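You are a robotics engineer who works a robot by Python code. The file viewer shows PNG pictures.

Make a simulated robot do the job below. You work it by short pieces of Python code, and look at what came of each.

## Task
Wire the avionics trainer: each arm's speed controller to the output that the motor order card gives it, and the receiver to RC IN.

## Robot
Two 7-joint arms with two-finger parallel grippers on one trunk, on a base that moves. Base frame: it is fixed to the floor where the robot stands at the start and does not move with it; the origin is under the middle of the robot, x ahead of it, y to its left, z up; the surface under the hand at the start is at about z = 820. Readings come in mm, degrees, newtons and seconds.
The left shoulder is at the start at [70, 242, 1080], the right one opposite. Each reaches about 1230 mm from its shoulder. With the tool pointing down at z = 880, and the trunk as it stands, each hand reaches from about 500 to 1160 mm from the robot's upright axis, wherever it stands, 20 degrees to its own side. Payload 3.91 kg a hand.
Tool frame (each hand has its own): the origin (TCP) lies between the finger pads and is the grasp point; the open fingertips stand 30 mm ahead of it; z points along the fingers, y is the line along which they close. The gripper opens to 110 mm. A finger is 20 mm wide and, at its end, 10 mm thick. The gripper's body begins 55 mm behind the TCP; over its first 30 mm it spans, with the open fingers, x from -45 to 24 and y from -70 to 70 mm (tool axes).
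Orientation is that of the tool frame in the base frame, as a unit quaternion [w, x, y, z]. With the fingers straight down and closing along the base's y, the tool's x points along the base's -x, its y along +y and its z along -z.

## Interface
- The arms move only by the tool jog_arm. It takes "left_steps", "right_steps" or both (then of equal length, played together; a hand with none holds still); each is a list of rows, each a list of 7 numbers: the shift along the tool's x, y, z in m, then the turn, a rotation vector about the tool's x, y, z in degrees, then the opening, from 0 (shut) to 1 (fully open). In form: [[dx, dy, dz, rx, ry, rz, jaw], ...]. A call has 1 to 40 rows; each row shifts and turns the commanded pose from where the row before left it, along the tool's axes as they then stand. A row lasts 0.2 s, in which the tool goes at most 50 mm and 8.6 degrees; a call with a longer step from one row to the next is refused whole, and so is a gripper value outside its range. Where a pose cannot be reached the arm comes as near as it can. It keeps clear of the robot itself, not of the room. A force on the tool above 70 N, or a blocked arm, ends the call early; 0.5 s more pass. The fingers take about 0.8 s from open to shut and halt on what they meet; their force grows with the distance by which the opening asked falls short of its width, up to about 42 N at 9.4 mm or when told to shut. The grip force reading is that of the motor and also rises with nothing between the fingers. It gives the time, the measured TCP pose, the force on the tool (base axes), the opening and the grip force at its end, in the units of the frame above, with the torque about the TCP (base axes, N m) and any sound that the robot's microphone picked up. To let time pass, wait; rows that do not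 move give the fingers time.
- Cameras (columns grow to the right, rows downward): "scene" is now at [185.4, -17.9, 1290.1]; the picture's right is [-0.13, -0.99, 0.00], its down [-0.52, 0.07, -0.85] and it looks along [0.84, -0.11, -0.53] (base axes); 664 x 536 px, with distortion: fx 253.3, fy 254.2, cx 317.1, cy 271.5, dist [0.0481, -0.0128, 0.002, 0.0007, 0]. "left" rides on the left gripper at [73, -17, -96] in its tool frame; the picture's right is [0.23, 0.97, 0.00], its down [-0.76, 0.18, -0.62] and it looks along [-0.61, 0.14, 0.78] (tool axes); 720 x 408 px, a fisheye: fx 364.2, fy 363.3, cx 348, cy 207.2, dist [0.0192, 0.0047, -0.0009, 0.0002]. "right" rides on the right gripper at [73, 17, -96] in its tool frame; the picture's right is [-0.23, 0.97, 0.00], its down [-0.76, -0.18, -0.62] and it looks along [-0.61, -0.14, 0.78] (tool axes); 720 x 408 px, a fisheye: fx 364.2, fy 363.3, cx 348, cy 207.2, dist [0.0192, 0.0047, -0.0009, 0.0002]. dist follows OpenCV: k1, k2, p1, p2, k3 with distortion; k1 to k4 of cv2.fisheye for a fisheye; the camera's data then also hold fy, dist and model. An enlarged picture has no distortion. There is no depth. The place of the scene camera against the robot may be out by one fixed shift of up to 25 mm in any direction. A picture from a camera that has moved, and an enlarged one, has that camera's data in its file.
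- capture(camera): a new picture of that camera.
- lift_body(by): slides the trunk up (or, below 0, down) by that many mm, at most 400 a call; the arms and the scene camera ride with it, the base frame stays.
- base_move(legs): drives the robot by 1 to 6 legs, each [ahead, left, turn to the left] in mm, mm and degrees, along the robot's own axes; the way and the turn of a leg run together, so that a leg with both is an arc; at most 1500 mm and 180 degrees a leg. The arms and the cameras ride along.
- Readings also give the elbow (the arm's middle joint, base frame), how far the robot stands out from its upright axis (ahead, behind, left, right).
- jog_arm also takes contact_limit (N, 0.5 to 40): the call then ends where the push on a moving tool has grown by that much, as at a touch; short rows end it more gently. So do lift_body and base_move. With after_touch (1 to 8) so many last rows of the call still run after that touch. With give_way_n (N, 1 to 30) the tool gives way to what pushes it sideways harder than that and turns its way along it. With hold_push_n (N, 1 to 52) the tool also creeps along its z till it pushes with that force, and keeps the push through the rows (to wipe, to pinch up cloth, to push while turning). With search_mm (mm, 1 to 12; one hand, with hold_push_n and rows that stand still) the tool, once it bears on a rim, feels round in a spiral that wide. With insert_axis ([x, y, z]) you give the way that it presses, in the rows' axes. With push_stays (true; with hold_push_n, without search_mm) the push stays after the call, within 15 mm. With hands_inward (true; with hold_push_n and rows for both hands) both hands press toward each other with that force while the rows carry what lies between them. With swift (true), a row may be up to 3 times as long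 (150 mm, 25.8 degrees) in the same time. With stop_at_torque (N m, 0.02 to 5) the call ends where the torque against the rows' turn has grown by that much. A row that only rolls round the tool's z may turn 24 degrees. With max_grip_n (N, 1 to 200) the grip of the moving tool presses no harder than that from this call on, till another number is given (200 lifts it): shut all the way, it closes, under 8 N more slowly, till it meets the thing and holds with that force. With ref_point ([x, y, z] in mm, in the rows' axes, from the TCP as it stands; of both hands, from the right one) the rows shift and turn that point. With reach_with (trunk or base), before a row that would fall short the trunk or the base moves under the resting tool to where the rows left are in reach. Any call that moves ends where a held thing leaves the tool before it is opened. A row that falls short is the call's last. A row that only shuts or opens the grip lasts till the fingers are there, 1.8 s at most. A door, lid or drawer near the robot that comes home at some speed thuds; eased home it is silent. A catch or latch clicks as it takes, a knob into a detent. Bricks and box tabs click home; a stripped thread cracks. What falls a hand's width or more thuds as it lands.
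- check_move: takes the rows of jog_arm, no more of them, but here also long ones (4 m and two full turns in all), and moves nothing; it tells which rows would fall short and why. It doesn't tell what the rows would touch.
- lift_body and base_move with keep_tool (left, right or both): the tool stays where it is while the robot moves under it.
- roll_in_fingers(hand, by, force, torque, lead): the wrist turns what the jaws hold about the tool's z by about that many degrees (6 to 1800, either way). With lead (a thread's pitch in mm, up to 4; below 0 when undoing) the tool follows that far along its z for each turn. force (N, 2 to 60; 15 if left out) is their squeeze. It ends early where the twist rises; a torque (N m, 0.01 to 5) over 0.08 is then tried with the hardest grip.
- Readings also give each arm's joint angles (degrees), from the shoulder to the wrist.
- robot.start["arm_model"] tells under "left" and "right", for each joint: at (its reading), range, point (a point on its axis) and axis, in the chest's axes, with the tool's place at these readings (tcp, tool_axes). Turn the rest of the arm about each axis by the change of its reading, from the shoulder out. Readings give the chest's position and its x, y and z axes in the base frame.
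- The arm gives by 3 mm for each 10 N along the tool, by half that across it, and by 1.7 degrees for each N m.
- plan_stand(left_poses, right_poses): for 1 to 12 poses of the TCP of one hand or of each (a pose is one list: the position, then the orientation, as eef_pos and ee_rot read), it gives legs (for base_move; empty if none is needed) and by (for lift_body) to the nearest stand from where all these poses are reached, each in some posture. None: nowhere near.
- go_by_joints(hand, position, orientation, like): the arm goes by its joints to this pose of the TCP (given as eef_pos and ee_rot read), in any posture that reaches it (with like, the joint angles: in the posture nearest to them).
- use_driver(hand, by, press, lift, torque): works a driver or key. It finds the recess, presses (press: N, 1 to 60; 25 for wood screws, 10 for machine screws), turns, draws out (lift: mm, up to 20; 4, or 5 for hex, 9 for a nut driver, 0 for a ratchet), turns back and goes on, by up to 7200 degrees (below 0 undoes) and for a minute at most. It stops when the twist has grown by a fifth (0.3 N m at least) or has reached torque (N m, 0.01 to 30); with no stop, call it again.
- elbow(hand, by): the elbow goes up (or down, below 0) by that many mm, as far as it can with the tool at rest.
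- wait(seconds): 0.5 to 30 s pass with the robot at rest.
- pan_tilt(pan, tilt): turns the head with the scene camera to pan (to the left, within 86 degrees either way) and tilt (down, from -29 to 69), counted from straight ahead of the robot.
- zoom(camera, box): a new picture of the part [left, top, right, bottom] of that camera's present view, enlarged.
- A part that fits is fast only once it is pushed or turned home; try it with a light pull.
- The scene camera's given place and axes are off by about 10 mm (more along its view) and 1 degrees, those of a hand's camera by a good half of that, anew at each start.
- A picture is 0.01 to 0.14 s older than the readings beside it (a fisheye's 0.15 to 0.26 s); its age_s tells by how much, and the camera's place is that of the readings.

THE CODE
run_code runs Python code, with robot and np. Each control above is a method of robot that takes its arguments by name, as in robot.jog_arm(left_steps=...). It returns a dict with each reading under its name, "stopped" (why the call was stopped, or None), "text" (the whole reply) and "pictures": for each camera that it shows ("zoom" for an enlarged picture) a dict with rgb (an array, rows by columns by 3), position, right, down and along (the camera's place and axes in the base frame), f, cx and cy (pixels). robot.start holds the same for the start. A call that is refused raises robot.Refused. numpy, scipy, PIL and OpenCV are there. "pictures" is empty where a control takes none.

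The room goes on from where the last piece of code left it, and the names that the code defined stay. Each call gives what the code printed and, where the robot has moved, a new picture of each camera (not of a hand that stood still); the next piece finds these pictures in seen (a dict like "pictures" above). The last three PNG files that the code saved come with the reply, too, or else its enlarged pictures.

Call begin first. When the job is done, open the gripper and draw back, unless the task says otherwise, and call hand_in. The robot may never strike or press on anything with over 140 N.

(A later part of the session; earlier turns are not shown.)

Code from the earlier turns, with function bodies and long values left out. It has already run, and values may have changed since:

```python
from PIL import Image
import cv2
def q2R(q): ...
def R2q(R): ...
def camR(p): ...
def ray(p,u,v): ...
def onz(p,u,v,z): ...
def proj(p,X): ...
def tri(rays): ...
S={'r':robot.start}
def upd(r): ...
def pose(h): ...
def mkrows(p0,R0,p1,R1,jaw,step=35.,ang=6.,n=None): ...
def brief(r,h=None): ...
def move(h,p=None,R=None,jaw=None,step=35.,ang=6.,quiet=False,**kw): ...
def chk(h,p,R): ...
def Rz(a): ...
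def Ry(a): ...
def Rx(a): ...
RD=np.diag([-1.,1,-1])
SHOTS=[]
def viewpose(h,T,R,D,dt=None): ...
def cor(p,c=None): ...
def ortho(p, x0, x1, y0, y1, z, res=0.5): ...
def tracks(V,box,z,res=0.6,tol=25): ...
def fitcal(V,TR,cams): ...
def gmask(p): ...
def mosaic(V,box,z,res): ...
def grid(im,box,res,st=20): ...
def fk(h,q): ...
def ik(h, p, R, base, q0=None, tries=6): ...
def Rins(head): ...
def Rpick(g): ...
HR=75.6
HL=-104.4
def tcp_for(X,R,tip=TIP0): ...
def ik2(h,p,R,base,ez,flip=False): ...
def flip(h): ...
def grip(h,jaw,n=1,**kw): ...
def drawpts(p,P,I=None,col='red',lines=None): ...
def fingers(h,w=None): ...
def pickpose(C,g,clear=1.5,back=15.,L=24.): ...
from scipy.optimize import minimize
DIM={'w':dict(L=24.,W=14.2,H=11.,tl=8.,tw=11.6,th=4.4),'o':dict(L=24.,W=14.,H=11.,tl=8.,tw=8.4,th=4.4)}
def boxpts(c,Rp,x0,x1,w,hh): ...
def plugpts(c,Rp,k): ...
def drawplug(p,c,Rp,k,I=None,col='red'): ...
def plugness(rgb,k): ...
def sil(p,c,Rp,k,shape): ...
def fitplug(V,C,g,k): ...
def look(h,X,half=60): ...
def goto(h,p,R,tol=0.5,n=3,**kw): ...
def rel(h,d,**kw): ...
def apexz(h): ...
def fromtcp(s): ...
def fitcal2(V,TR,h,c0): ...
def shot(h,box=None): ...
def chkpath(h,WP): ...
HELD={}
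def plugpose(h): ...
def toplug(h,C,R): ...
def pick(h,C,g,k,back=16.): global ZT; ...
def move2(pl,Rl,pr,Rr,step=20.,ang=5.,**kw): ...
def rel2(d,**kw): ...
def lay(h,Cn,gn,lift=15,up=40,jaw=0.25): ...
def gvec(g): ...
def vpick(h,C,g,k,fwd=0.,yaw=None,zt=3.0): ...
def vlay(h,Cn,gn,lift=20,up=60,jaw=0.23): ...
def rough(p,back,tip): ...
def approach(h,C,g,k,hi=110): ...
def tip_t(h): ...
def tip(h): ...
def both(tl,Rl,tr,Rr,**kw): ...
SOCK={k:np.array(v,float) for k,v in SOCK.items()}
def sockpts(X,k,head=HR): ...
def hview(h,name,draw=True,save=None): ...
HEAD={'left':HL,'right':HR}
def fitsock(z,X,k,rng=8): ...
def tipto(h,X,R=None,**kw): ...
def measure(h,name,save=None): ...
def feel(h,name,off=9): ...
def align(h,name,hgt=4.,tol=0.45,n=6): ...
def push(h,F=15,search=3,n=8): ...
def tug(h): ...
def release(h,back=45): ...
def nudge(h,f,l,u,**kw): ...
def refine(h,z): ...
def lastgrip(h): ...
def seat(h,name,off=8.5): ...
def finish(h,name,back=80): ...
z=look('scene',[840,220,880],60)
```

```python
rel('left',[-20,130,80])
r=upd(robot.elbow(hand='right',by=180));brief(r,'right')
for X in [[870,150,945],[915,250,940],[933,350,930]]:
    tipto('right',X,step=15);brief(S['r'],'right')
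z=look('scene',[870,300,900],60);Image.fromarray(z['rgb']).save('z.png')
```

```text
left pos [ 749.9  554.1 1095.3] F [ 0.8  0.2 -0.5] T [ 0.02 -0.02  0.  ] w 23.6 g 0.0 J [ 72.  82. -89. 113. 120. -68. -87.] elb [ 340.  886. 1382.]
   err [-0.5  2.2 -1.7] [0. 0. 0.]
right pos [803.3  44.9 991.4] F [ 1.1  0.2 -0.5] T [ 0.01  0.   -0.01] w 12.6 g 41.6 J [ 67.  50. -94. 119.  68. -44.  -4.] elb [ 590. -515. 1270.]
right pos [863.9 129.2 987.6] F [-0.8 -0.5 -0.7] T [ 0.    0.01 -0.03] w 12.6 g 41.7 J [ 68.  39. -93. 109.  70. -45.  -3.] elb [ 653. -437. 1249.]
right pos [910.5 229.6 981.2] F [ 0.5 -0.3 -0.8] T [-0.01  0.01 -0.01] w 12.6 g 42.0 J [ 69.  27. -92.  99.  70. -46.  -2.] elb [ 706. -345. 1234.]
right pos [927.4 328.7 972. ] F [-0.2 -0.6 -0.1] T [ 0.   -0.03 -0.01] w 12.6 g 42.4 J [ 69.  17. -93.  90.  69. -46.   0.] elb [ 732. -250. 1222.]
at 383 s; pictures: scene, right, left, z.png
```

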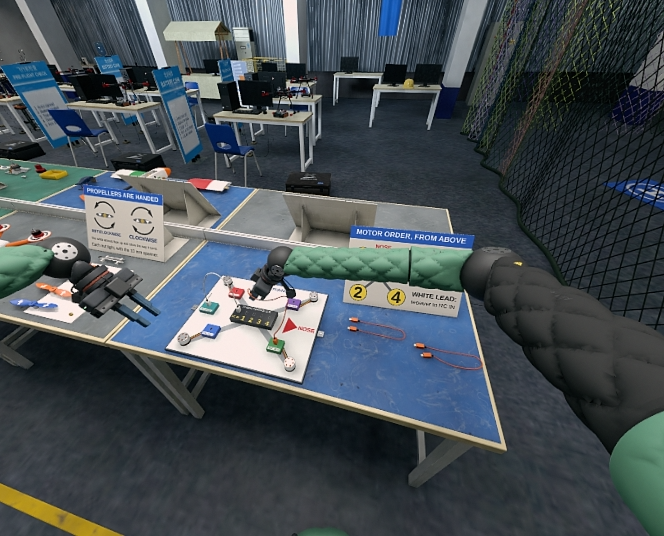

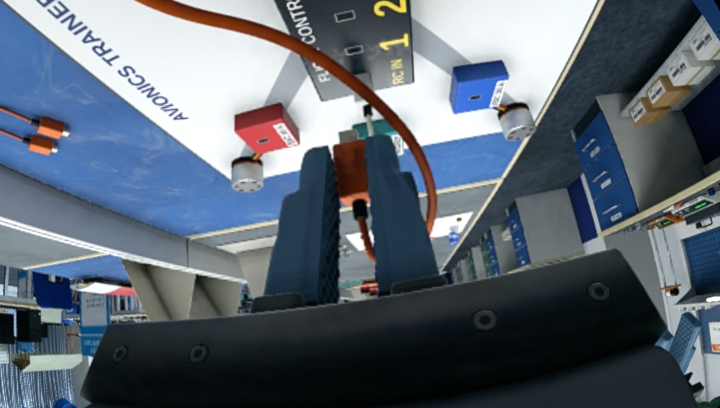

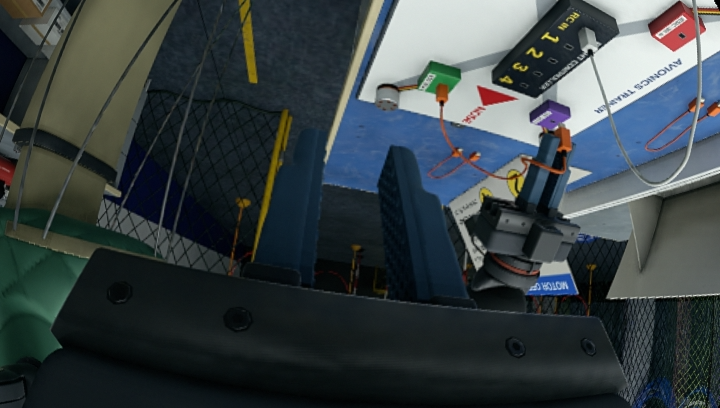

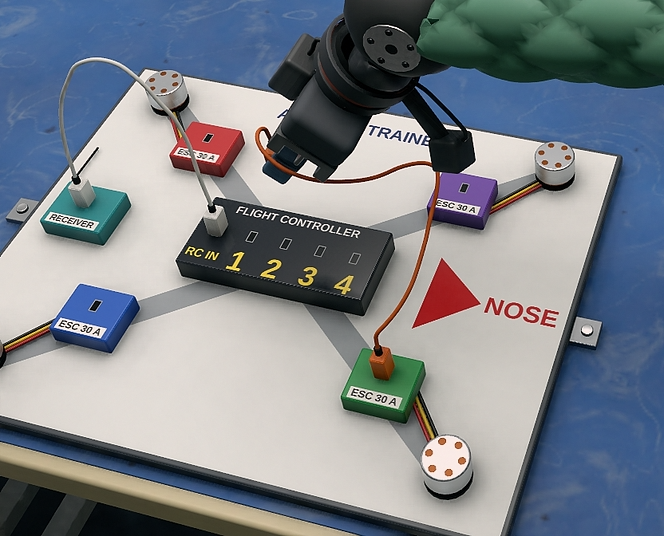

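```python
for k in ['1','2','3','4']: SOCK[k]=SOCK['RC']-gvec(HR)*30.3*int(k)
print(SOCK)
tipto('right',SOCK['1']+[0,0,45],step=12)
tipto('right',SOCK['1']+[0,0,12],step=8)
X,yaw,sc=measure('right','1')
z=look('scene',[890,320,880],50);Image.fromarray(z['rgb']).save('z.png')
```

```text
{'RC': array([941.91, 413.93, 852.59]), '1': array([934.37, 384.58, 852.59]), '2': array([926.84, 355.23, 852.59]), '3': array([919.3 , 325.89, 852.59]), '4': array([911.77, 296.54, 852.59]), 'red': array([1046.7,  447. ,  849. ]), 'teal': array([976.88, 533.72, 849.7 ]), 'blue': array([869. , 491.7, 849. ]), 'purple': array([987. , 216.3, 849. ]), 'green': array([809.33, 261.88, 850.83])}
right 1 socket [935.51 386.38 852.59] yaw 75.7 score 0.68 socket-tip (fwd,left,up) [  1.02  -0.45 -12.7 ]
at 386 s; pictures: scene, right, right.png, z.png
```

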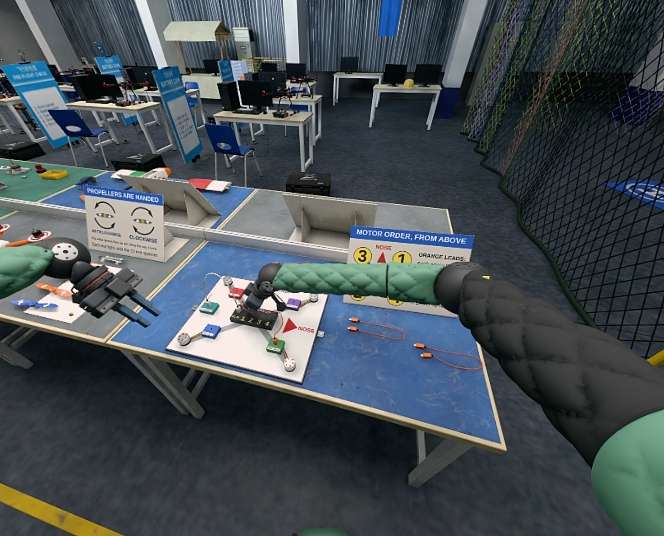

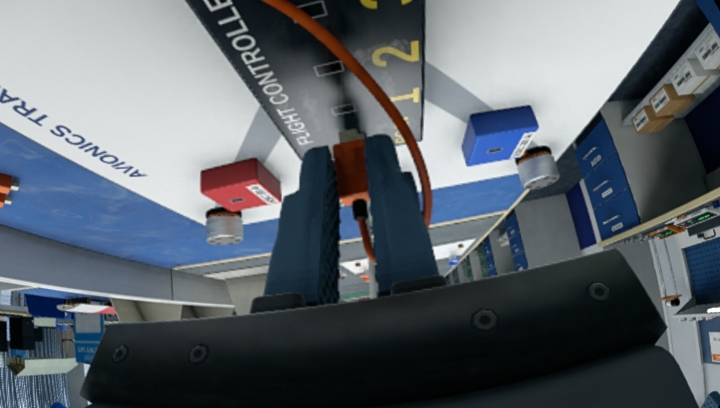

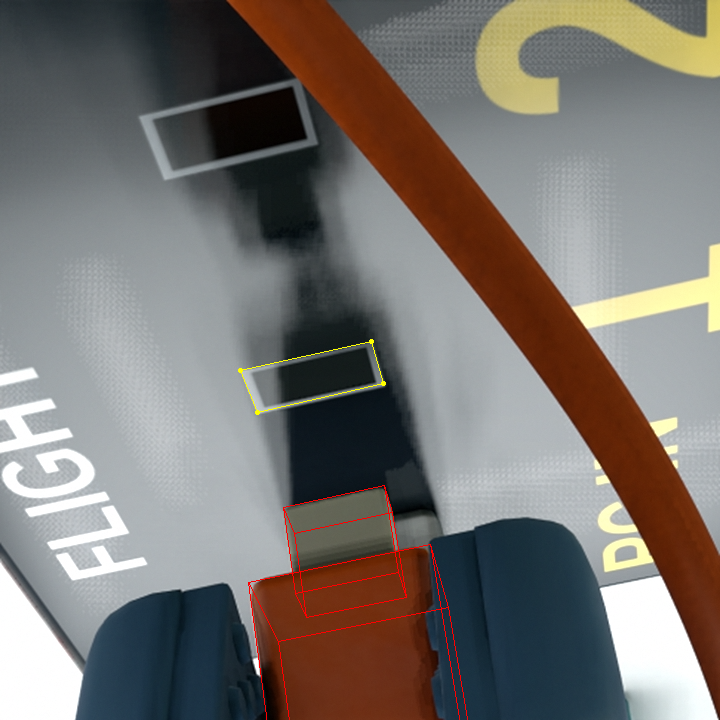

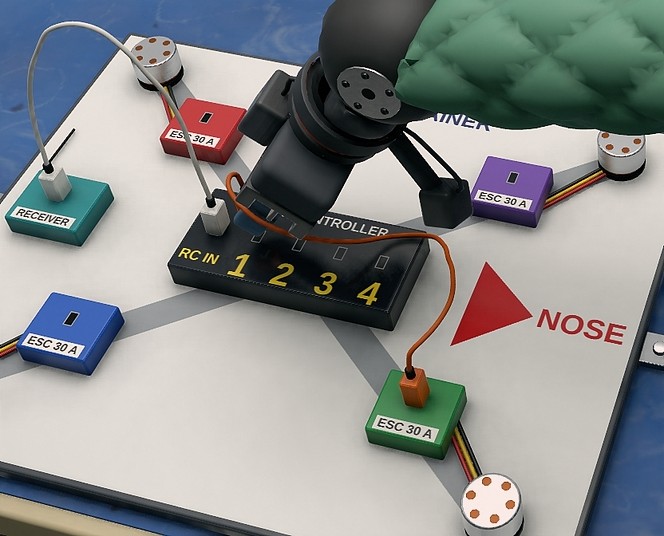

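```python
seat('right','1')
```

```text
right 1 socket [935.51 386.38 852.59] yaw 75.7 score 0.69 socket-tip (fwd,left,up) [  1.02  -0.45 -12.7 ]
right pos [932.2 373.1 894.7] F [-0.6 -0.8 -1. ] T [-0.03 -0.02 -0.03] w 12.6 g 41.8 J [ 64.  11. -94.  80.  67. -42.  -3.] elb [ 722. -191. 1179.]
STOPPED stopped in row 10 (right hand): the force on the tool changed by as much as was asked; the commanded pose now lies on the row's line, as far along as the tool got
   err [-0.1  0.5  7.6] [ 0.01  0.05 -0.15]
tip at touch [937.93 394.02 853.55]
right 1 socket [934.94 386.36 853.55] yaw 74.6 score 0.58 socket-tip (fwd,left,up) [-8.17  0.99  0.  ]
right pos [928.7 366.6 893.8] F [-0.6  1.2 -0.9] T [0.02 0.03 0.02] w 12.6 g 42.2 J [ 64.  11. -94.  81.  67. -42.  -3.] elb [ 723. -200. 1180.]
STOPPED stopped in row 12 (right hand): the force on the tool changed by as much as was asked; the commanded pose now lies on the row's line, as far along as the tool got
   err [-1.   1.4  2.8] [0. 0. 0.]
tip-socket [-0.52  1.28 -0.84]
at 394 s; pictures: scene, right, right.png, in.png
```

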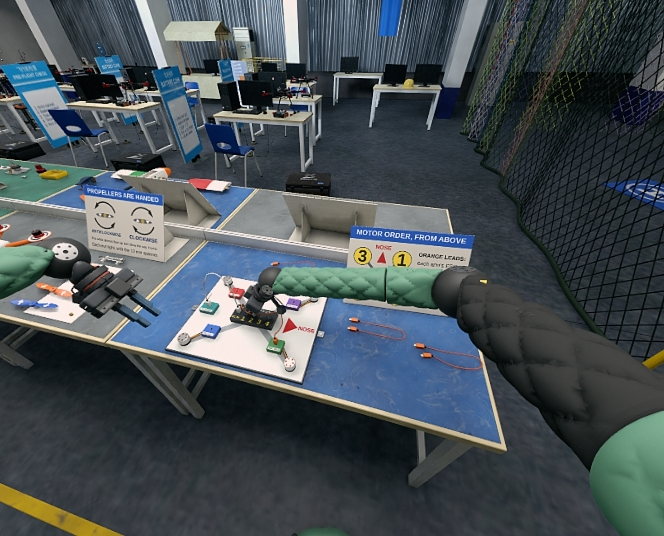

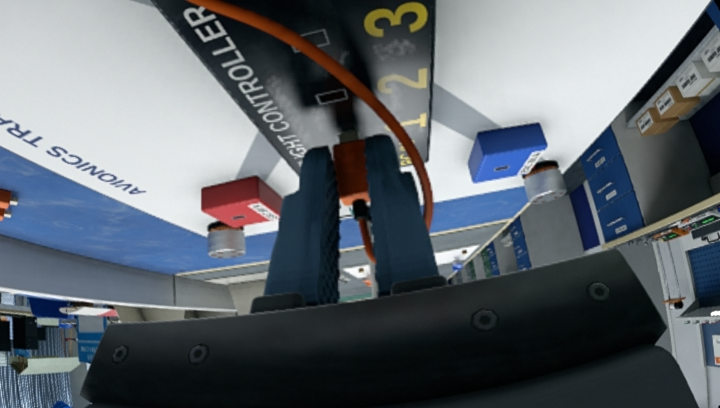

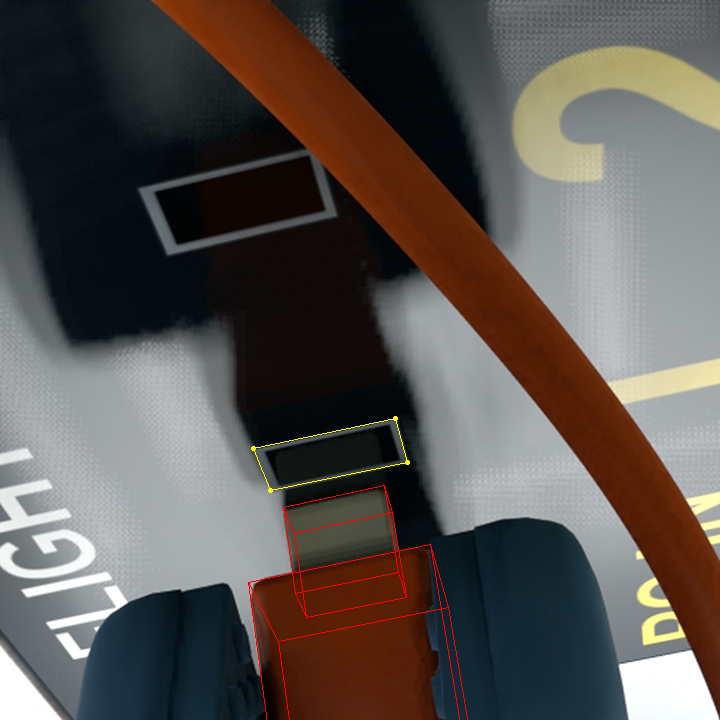

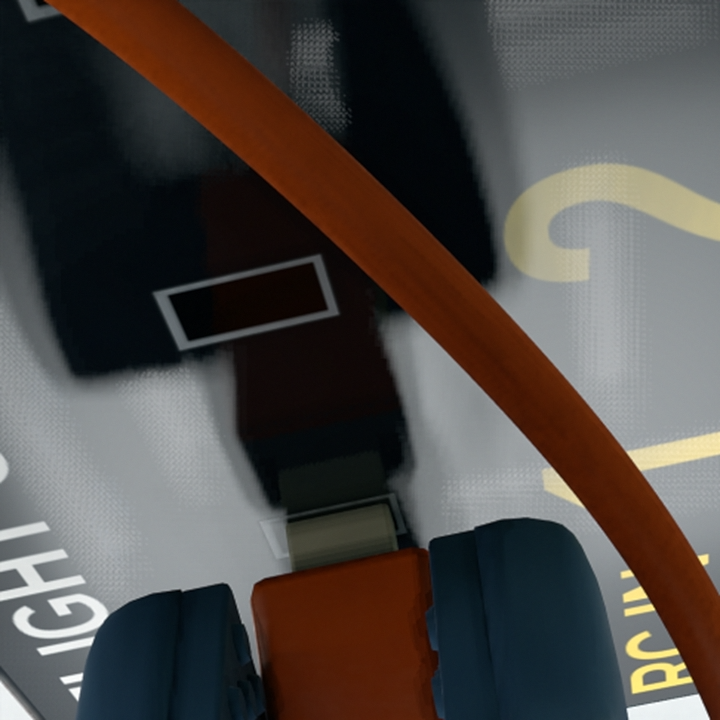

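```python
if finish('right','1',back=110):
    rel('right',[0,-40,70])
z=look('scene',[890,320,880],50);Image.fromarray(z['rgb']).save('z.png')
```

```text
["right joints allow a turn about the tool's z of: [210.0, -180.0]", 'the right tool went since the first touch: [0.3, -0.6, -5.5]', 'heard: snap', 'stopped in row 8 (right hand): it sank and bears again, or is held from two sides; the commanded pose is now the measured one']
right pos [927.8 363.8 885.8] F [-1.7 -0.7 -1.6] T [-0.06  0.08  0.02] w 12.6 g 41.5 J [ 63.  12. -94.  81.  66. -41.  -3.] elb [ 720. -198. 1173.]
STOPPED stopped in row 8 (right hand): it sank and bears again, or is held from two sides; the commanded pose is now the measured one
  >> heard: snap
depth [-1.29 -0.67 -8.38]
right pos [927.7 363.8 885.8] F [-1.7 -0.5 -1.3] T [-0.09  0.03  0.  ] w 12.6 g 41.7 J [ 63.  12. -94.  81.  66. -41.  -3.] elb [ 720. -198. 1173.]
STOPPED stopped in row 7 (right hand): the force on the tool changed by as much as was asked; the commanded pose now lies on the row's line, as far along as the tool got
   err [-0.1  0.  -3. ] [-0.02 -0.15 -0.05]
tug: held [ 0.03 -0.02  0.01]
right pos [913.  303.8 976.9] F [-0.1 -0.4  0.3] T [-0.03  0.    0.  ] w 23.7 g 0.1 J [ 67.  20. -91.  94.  67. -46.   1.] elb [ 720. -278. 1215.]
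   err [ 0.72  0.76 -0.02] [0. 0. 0.]
right pos [ 913.   262.3 1046.3] F [-0.2  0.   0.4] T [ 0.03 -0.01  0.02] w 23.7 g 0.1 J [ 71.  25. -89. 100.  71. -50.   1.] elb [ 720. -321. 1253.]
   err [ 0.  -1.5 -0.6] [0.02 0.15 0.05]
at 404 s; pictures: scene, right, home.png, z.png
```

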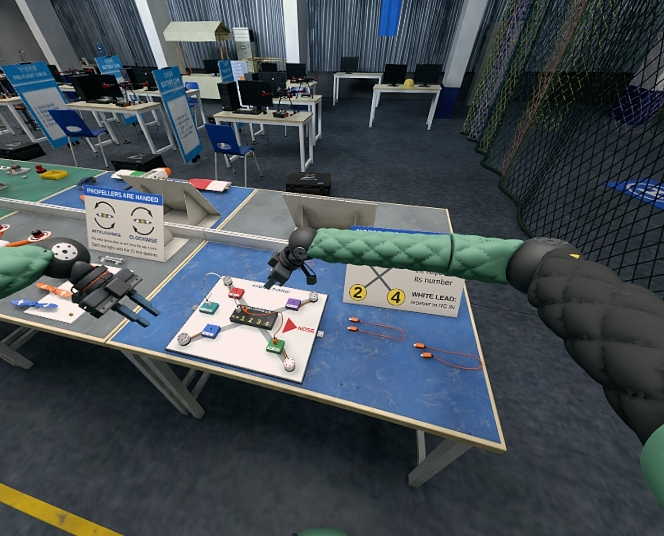

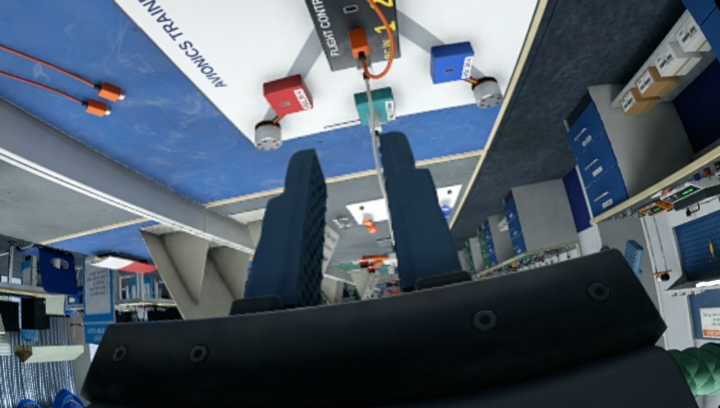

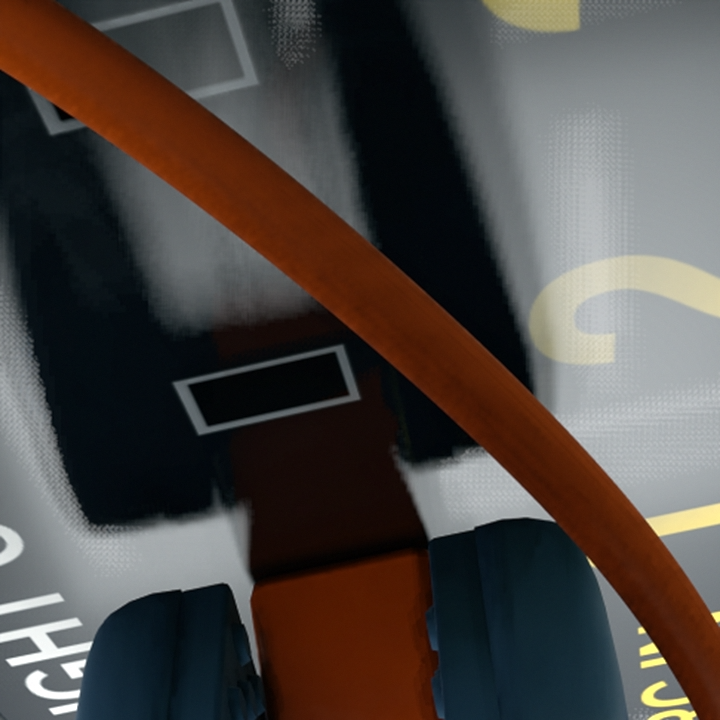

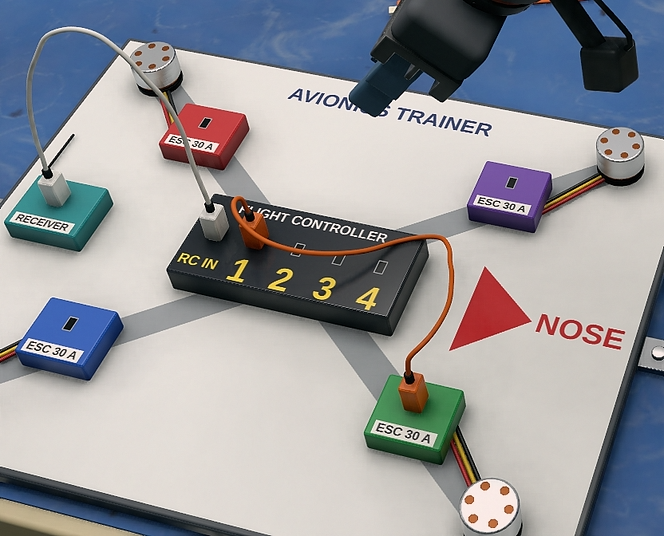

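```python
R=Rz(75)@Ry(5)@RD
move('right',viewpose('right',[890,300,880],R,300),R);upd(robot.wait(seconds=0.5))
v1=shot('right');Image.fromarray(v1['rgb']).resize((1440,816)).save('v1.png')
R=Rz(0)@Ry(-30)@RD
move('right',viewpose('right',[890,300,880],R,300),R);upd(robot.wait(seconds=0.5))
v2=shot('right');Image.fromarray(v2['rgb']).resize((1440,816)).save('v2.png')
def orange(p):
    f=p['rgb'].astype(np.float32)+1;hsv=cv2.cvtColor(p['rgb'],cv2.COLOR_RGB2HSV)
    return ((hsv[...,0]>=5)&(hsv[...,0]<=16)&(hsv[...,1]>110)&(hsv[...,2]>50)).astype(np.uint8)
def carve(V,box,zr,res=2.,tol=2.5):
    X,Y,Z=np.meshgrid(np.arange(box[0],box[1],res),np.arange(box[2],box[3],res),np.arange(*zr,res),indexing='ij');P=np.c_[X.ravel(),Y.ravel(),Z.ravel()]
    for p in V:
        D=cv2.distanceTransform(1-orange(p),cv2.DIST_L2,3);uv=proj(cor(p),P).round().astype(int)
        ok=(uv[:,0]>=0)&(uv[:,0]<D.shape[1])&(uv[:,1]>=0)&(uv[:,1]<D.shape[0]);P=P[ok];uv=uv[ok]
        P=P[D[uv[:,1],uv[:,0]]/p['f']*np.linalg.norm(P-p['position'],axis=1)<tol]
    return P
P=carve([v1,v2],(790,1000,180,420),(850,980),tol=1.0)
for y in range(200,410,10):
    Q=P[abs(P[:,1]-y)<1.5]
    if len(Q): print(y,len(Q),Q.min(0)[[0,2]],Q.max(0)[[0,2]])
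```

```text
right pos [ 879.3  284.7 1066.4] F [ 0.3 -0.2  0.1] T [0.02 0.   0.03] w 23.7 g 0.2 J [ 84.  11. -98.  92.  83. -85.   8.] elb [ 775. -194. 1347.]
   err [ 0.32 -1.5   0.41] [ 0.21 -0.36 -0.03]
right pos [ 772.2  307.8 1021.7] F [ 1.  -0.8 -0.5] T [-0.03  0.01  0.  ] w 23.7 g 0.1 J [  72.   10. -100.  111.   40.  -92.  105.] elb [ 752. -186. 1252.]
   err [ 2.13  0.73 -1.37] [-0.16  0.09 -0.28]
240 50 [834. 890.] [864. 948.]
250 93 [816. 850.] [914. 958.]
260 176 [802. 850.] [930. 936.]
270 47 [802. 852.] [936. 878.]
280 7 [932. 852.] [936. 858.]
290 13 [926. 850.] [934. 862.]
300 13 [918. 854.] [928. 866.]
310 12 [912. 860.] [920. 870.]
320 10 [908. 864.] [914. 874.]
330 13 [904. 868.] [910. 880.]
340 13 [900. 874.] [906. 884.]
350 11 [898. 880.] [904. 888.]
360 11 [898. 882.] [906. 894.]
370 31 [902. 872.] [932. 898.]
380 200 [906. 852.] [940. 910.]
390 174 [916. 850.] [946. 906.]
at 410 s; pictures: scene, right, v1.png, v2.png
```

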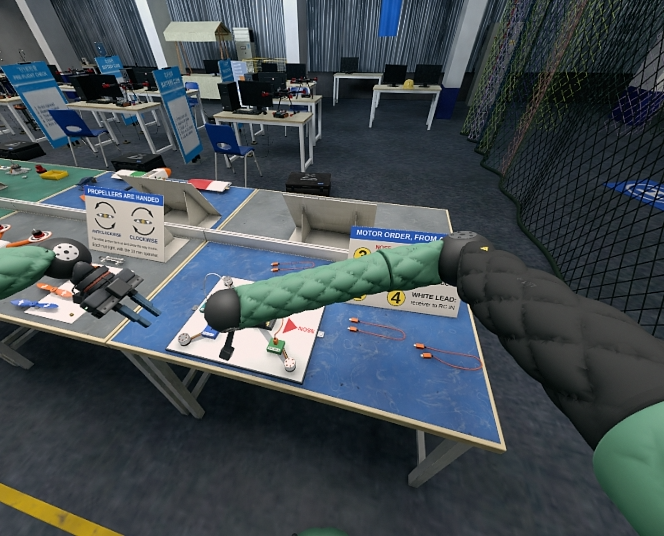

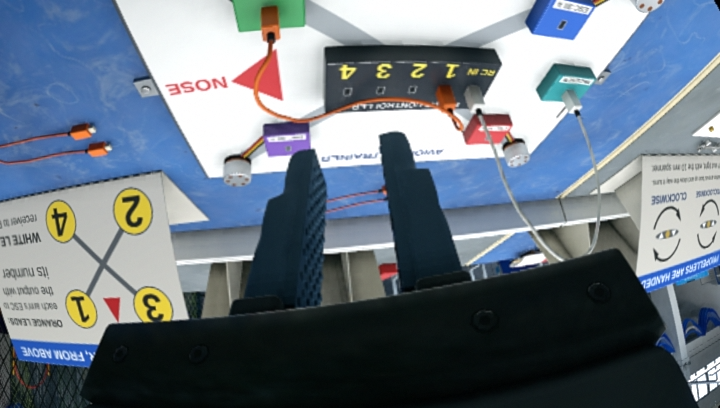

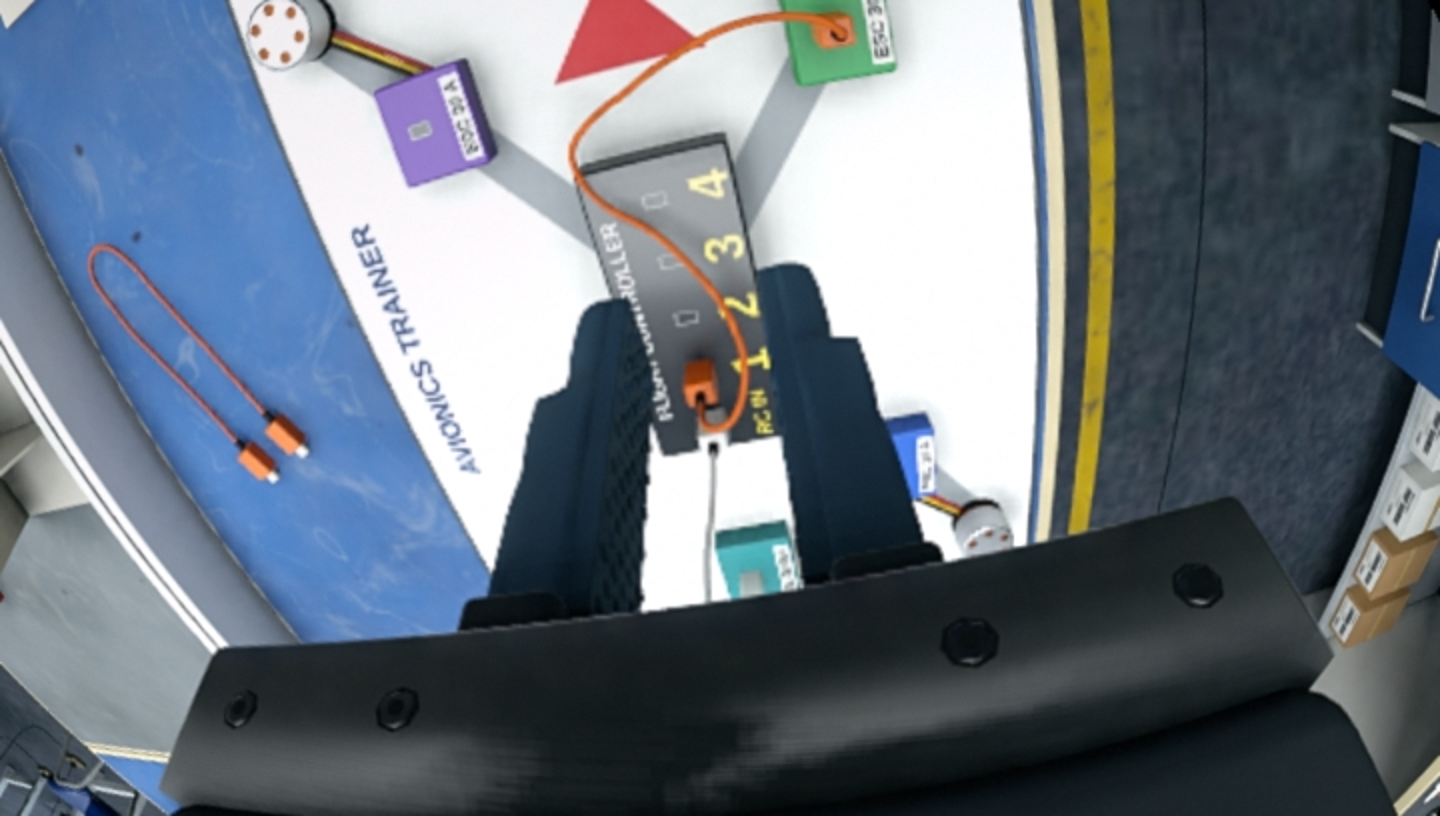

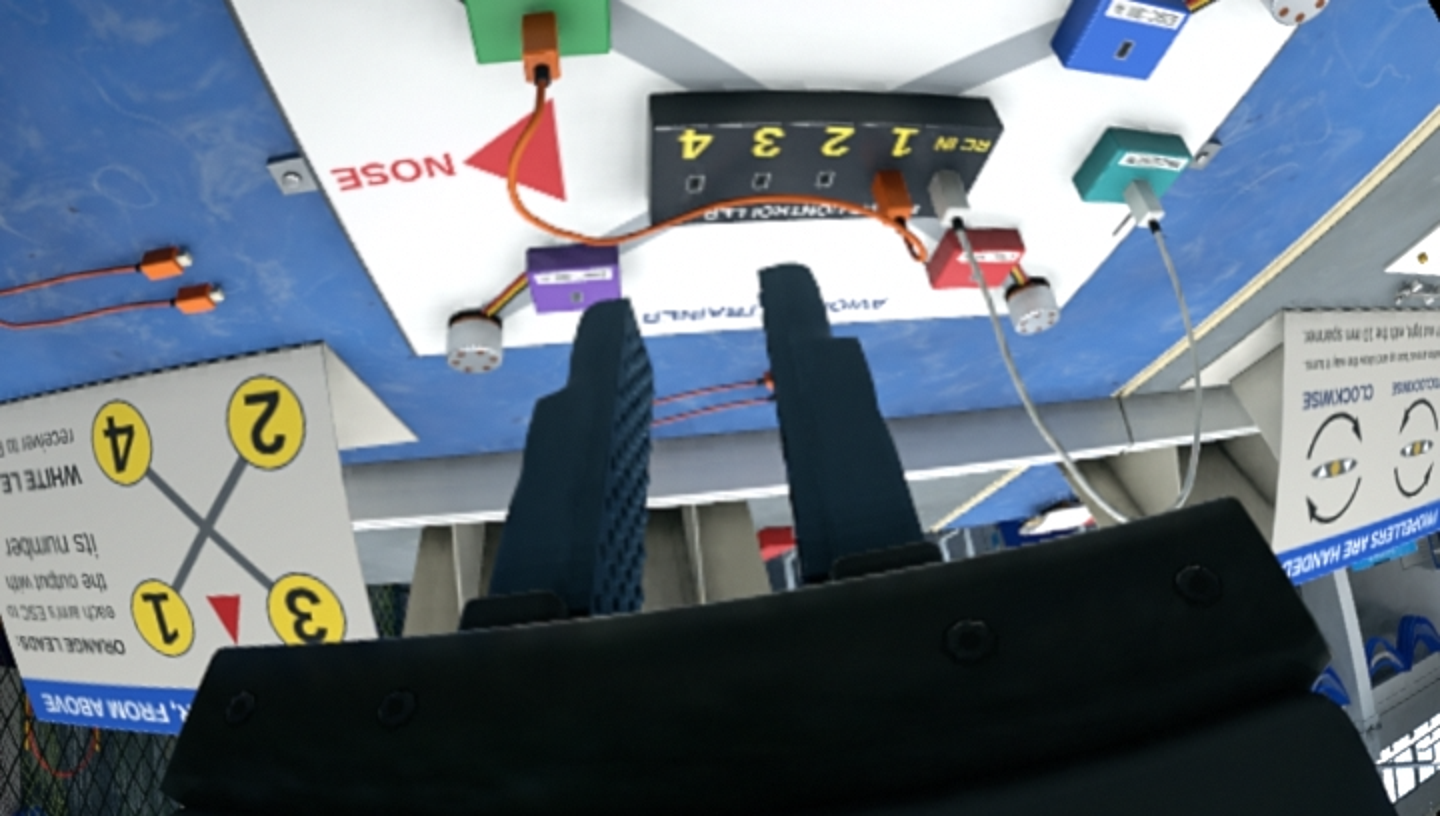

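```python
G=np.array([919.,304,861]);Rv=Rz(125)@RD
move('right',[860,270,1040],Rz(60)@Ry(-10)@RD,jaw=0.2)
move('right',G+[0,0,130],Rv)
goto('right',G+[0,0,50],Rv,n=0)
z=look('right',G,90);drawpts(z,[G]+[np.r_[f[:2],861] for f in fingers('right')[[1,2,5,6]]]).save('z.png')
v3=z;s=look('scene',G,40);Image.fromarray(s['rgb']).save('z2.png')
P=carve([v1,v2,z],(880,960,260,360),(850,900),res=1,tol=1.2)
for y in range(280,340,8):
    Q=P[abs(P[:,1]-y)<1.5]
    if len(Q): print(y,len(Q),Q.mean(0))
```

```text
right pos [ 859.4  268.1 1040.8] F [-0.2 -0.2  0.7] T [ 0.    0.02 -0.02] w 21.6 g 0.1 J [  81.   17. -100.  101.   74.  -70.   27.] elb [ 764. -249. 1333.]
   err [-0.6 -1.9  0.8] [0.36 0.12 0.31]
right pos [918.6 305.5 991. ] F [-0.4  0.3 -0.1] T [ 0.05 -0.03  0.  ] w 21.6 g 0.2 J [  82.    7. -105.   84.   83.  -73.  -46.] elb [ 776. -160. 1337.]
   err [-0.4  1.5  0. ] [-0.21 -0.41 -0.28]
right pos [918.1 303.8 913.6] F [0.1 0.1 0.2] T [-0.02 -0.04  0.03] w 21.6 g 0.0 J [  78.    6. -108.   78.   81.  -69.  -48.] elb [ 769. -144. 1294.]
   err [-0.9 -0.2  2.6] [-0.05  0.15  0.08]
280 86 [933.55 280.01 854.76]
288 116 [931.04 288.09 855.91]
296 151 [925.7  296.02 858.75]
304 121 [918.95 304.   862.12]
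312 117 [913.68 312.01 866.93]
320 120 [910.11 319.93 870.2 ]
328 132 [906.77 328.05 873.8 ]
336 119 [904.2  335.92 877.6 ]
at 416 s; pictures: scene, right, z.png, z2.png
```

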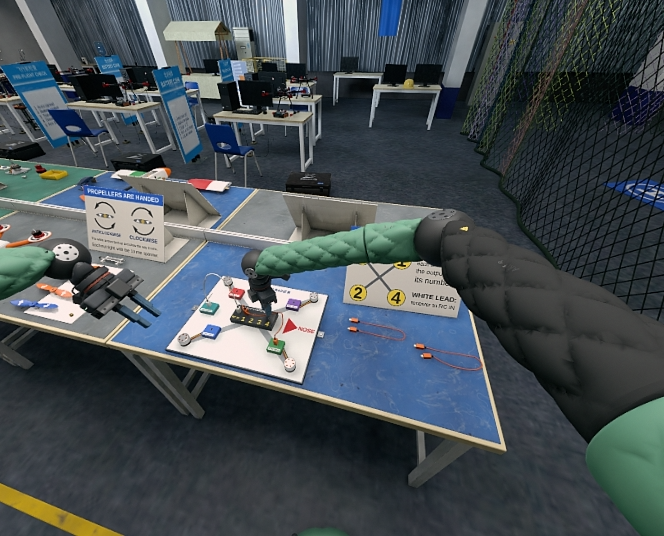

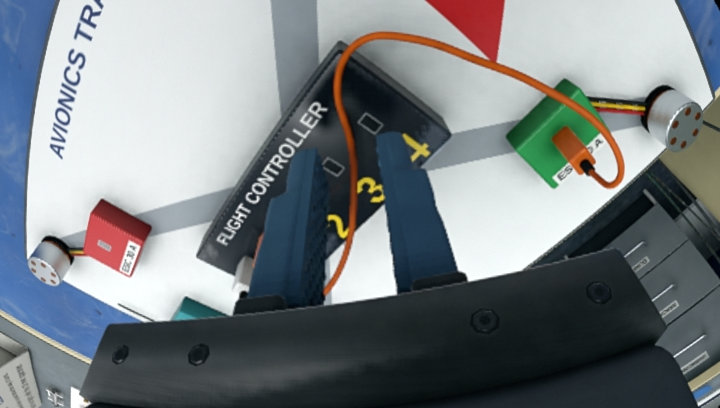

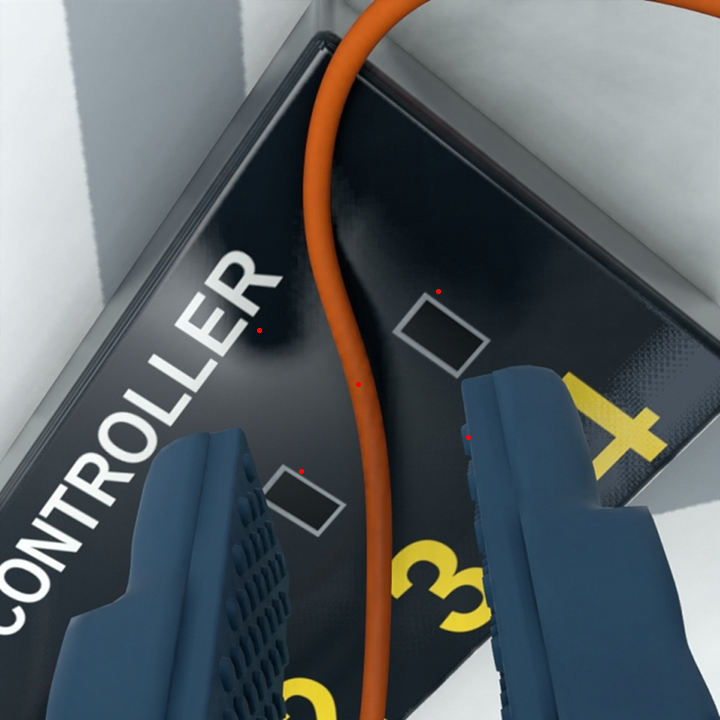

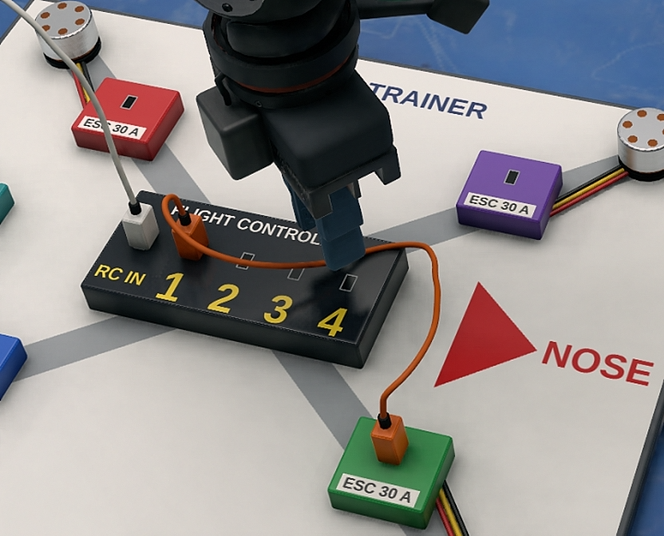

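```python
move('right',[919,304,886.5],Rv,step=4,contact_limit=4)
r=grip('right',0.0,max_grip_n=12);r=upd(robot.wait(seconds=0.5));brief(r,'right')
r=move('right',[905,315,945],Rz(115)@RD,step=6,contact_limit=3)
if not r['stopped']: r=move('right',[850,360,945],Rz(70)@RD,step=6,ang=4,contact_limit=3)
if not r['stopped']: r=move('right',[830,380,905],Rz(50)@RD,step=6,ang=4,contact_limit=3)
s=look('scene',[870,340,880],50);Image.fromarray(s['rgb']).save('z2.png')
```

```text
right pos [920.  305.4 884.9] F [-0.2  0.9 -0.4] T [-0.01  0.02  0.03] w 21.6 g 0.0 J [  76.    5. -108.   76.   80.  -68.  -49.] elb [ 763. -140. 1277.]
   err [ 1.   1.4 -1.6] [-0.05  0.15  0.08]
right pos [921.6 303.6 884.2] F [0.  0.9 0.8] T [ 0.05 -0.03  0.  ] w 2.3 g 13.8 J [  76.    5. -108.   76.   80.  -68.  -49.] elb [ 760. -139. 1274.]
right pos [902.8 315.4 944.9] F [-0.9 -0.2 -0.1] T [ 0.   -0.03  0.02] w 2.3 g 13.5 J [  80.    6. -107.   82.   81.  -71.  -35.] elb [ 772. -148. 1308.]
   err [-2.2  0.4 -0.1] [ 0.06  0.1  -0.35]
right pos [850.4 360.2 943.1] F [-0.5  0.4  0.2] T [ 0.02 -0.01  0.  ] w 2.3 g 13.7 J [  77.    3. -105.   85.   78.  -74.   15.] elb [ 766. -118. 1290.]
   err [ 0.4  0.2 -1.9] [-0.09 -0.07  0.3 ]
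right pos [830.8 379.8 904.5] F [ 0.3  0.1 -0.4] T [-0.01  0.02  0.  ] w 2.3 g 14.2 J [  74.    1. -105.   83.   74.  -73.   37.] elb [ 758.  -97. 1258.]
   err [ 0.8 -0.2 -0.5] [ 0.2  -0.16 -0.2 ]
at 429 s; pictures: scene, right, z2.png
```

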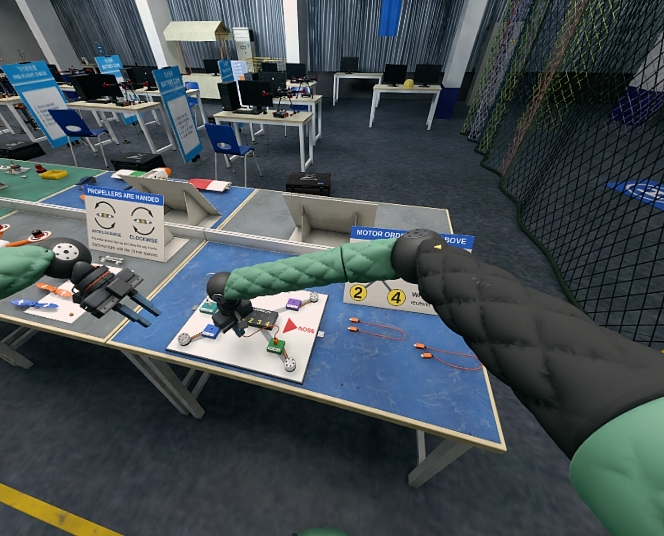

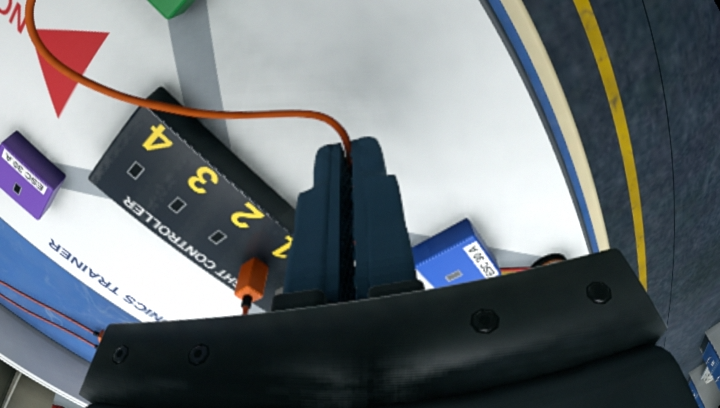

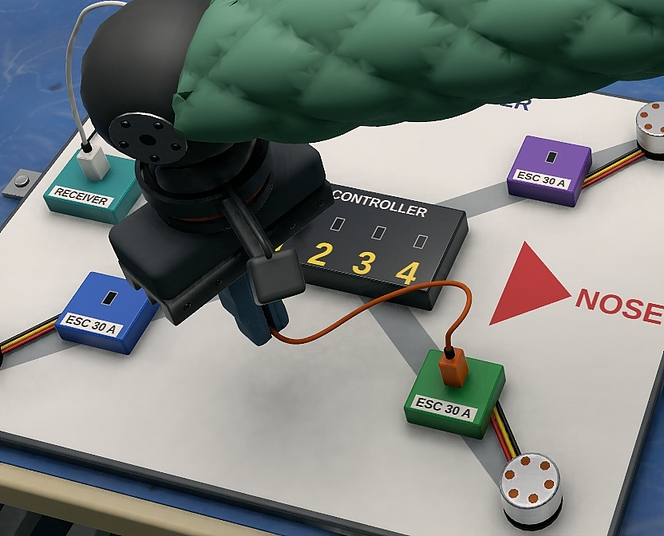

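```python
r=move('right',[828,412,882],Rz(55)@RD,step=5,ang=4,contact_limit=2.5)
grip('right',0.25,max_grip_n=200);upd(robot.wait(seconds=0.5))
rel('right',[0,0,110],step=12)
move('right',[780,150,1080],Rz(60)@RD)
s=look('scene',[880,360,880],50);Image.fromarray(s['rgb']).save('z2.png')
```

```text
right pos [828.7 410.5 882.9] F [-0.3 -0.3 -0.3] T [-0.04  0.01 -0.01] w 2.3 g 13.5 J [  72.   -3. -106.   78.   75.  -72.   31.] elb [ 748.  -61. 1244.]
   err [ 0.7 -1.5  0.9] [-0.41  0.04 -0.23]
right pos [827.3 410.7 991. ] F [-0.3  0.3 -0.3] T [ 0.   -0.01 -0.04] w 27.3 g 0.1 J [  78.   -1. -102.   84.   79.  -78.   33.] elb [ 768.  -81. 1302.]
   err [ 0.2 -1.2 -2.5] [0. 0. 0.]
right pos [ 778.7  149.7 1082.3] F [ 0.3  0.  -0.7] T [ 0.01 -0.01 -0.01] w 27.4 g 0.2 J [  85.   28. -102.  116.   79.  -79.   31.] elb [ 734. -348. 1373.]
   err [-1.3 -0.3  2.3] [ 0.27 -0.24 -0.1 ]
at 437 s; pictures: scene, right, z2.png
```

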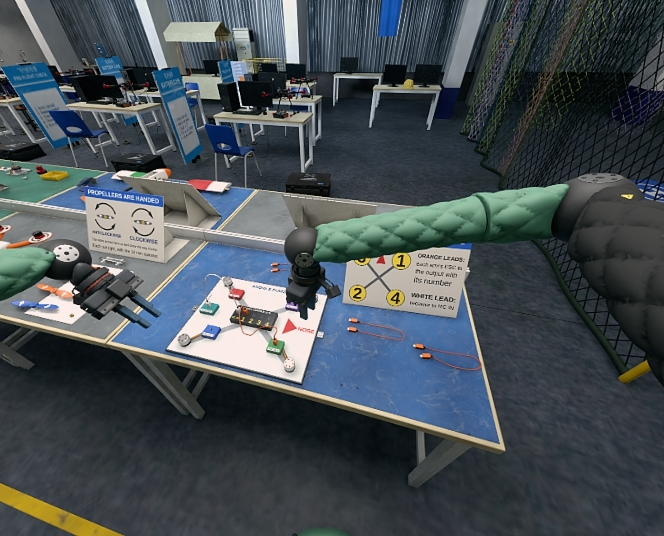

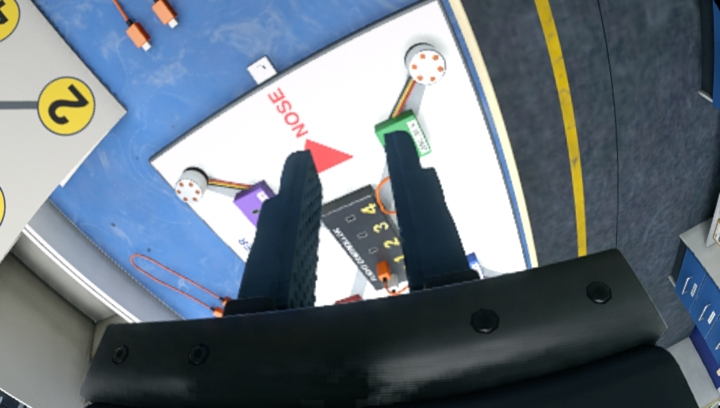

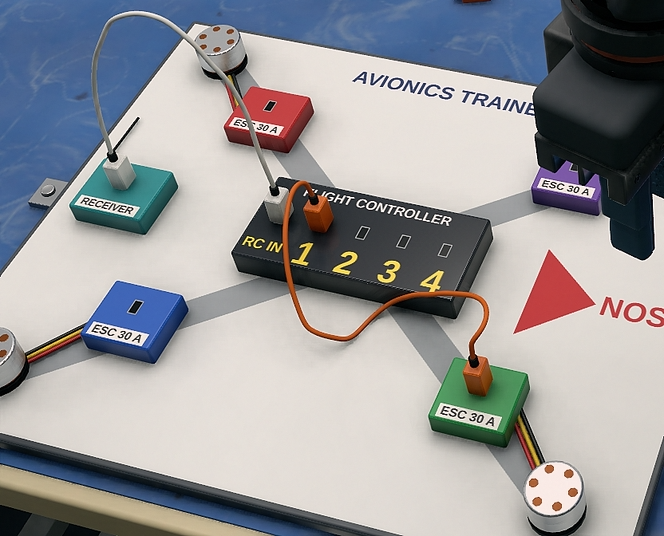

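```python
move('right',[680,-330,1080],Rz(140)@RD,ang=8,quiet=True)
move('right',[620,-450,1080],Rz(200)@RD,ang=8)
move('left',[760,400,1160],Rz(-105)@Ry(-10)@RD)
r=upd(robot.elbow(hand='left',by=80));brief(r,'left')
p,R=pickpose([882,-6],77)
print(chkpath('left',[([800,100,1080],Rz(-103)@Ry(20)@RD),(p+[0,0,110],R),(p,R)]))
```

```text
right pos [ 621.5 -451.7 1079.6] F [ 0.4 -0.3 -0.3] T [ 0.02 -0.04 -0.06] w 27.4 g 0.1 J [  89.  100. -108.  129.   78.  -76. -169.] elb [ 184. -667. 1403.]
   err [ 1.5 -1.7 -0.4] [ 0.05  0.36 -0.08]
left pos [ 759.6  400.2 1159.2] F [ 0.   0.  -0.4] T [-0.02  0.02 -0.03] w 23.6 g 0.1 J [ 85.  68. -92. 127.  91. -79. -46.] elb [ 475.  840. 1390.]
   err [-0.4  0.2 -0.8] [0.11 0.07 0.07]
left pos [ 759.3  400.5 1159.3] F [0.1 0.2 0.1] T [-0.01  0.01  0.  ] w 23.6 g 0.0 J [ 106.   65. -117.  127.   95.  -69.  -47.] elb [ 483.  836. 1471.]
(9, 'every row is in reach')
at 447 s; pictures: scene, right, left
```

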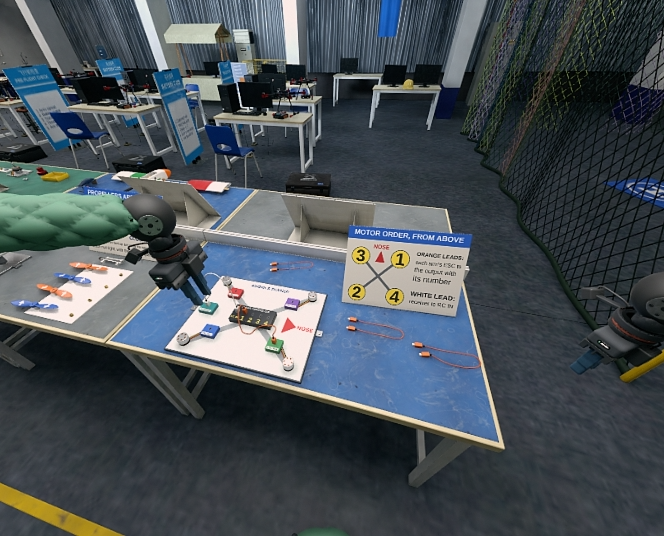

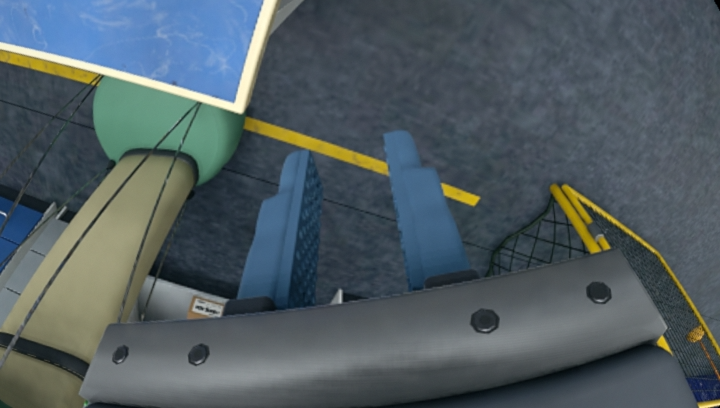

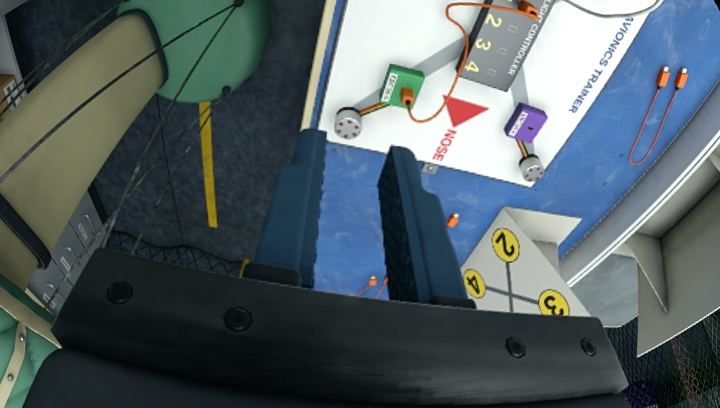

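```python
move('left',[800,100,1080],Rz(-103)@Ry(20)@RD)
C,g=approach('left',np.array([882,-6,825.5]),77,'o')
s=look('scene',[880,-100,900],60);Image.fromarray(s['rgb']).save('z2.png')
```

```text
left pos [ 800.    97.  1081.9] F [ 0.3 -1.3  0.3] T [ 0.01 -0.01  0.03] w 23.6 g 0.0 J [ 101.   17. -118.  112.   86.  -82.   -9.] elb [ 757.  485. 1492.]
   err [ 0.  -3.   1.9] [ 0.17 -0.02 -0.11]
every row is in reach
left pos [876.6 -25.4 881.3] F [ 0.5 -0.4  0.5] T [0.   0.   0.02] w 29.4 g 0.1 J [  81.  -13. -131.   69.   78. -103.  -16.] elb [ 748.  210. 1311.]
   err [-0.49  1.88 -0.6 ] [-0.18  0.09  0.04]
plug [879.15  -3.    75.82] fill 0.945
at 453 s; pictures: scene, left, z.png, z2.png
```

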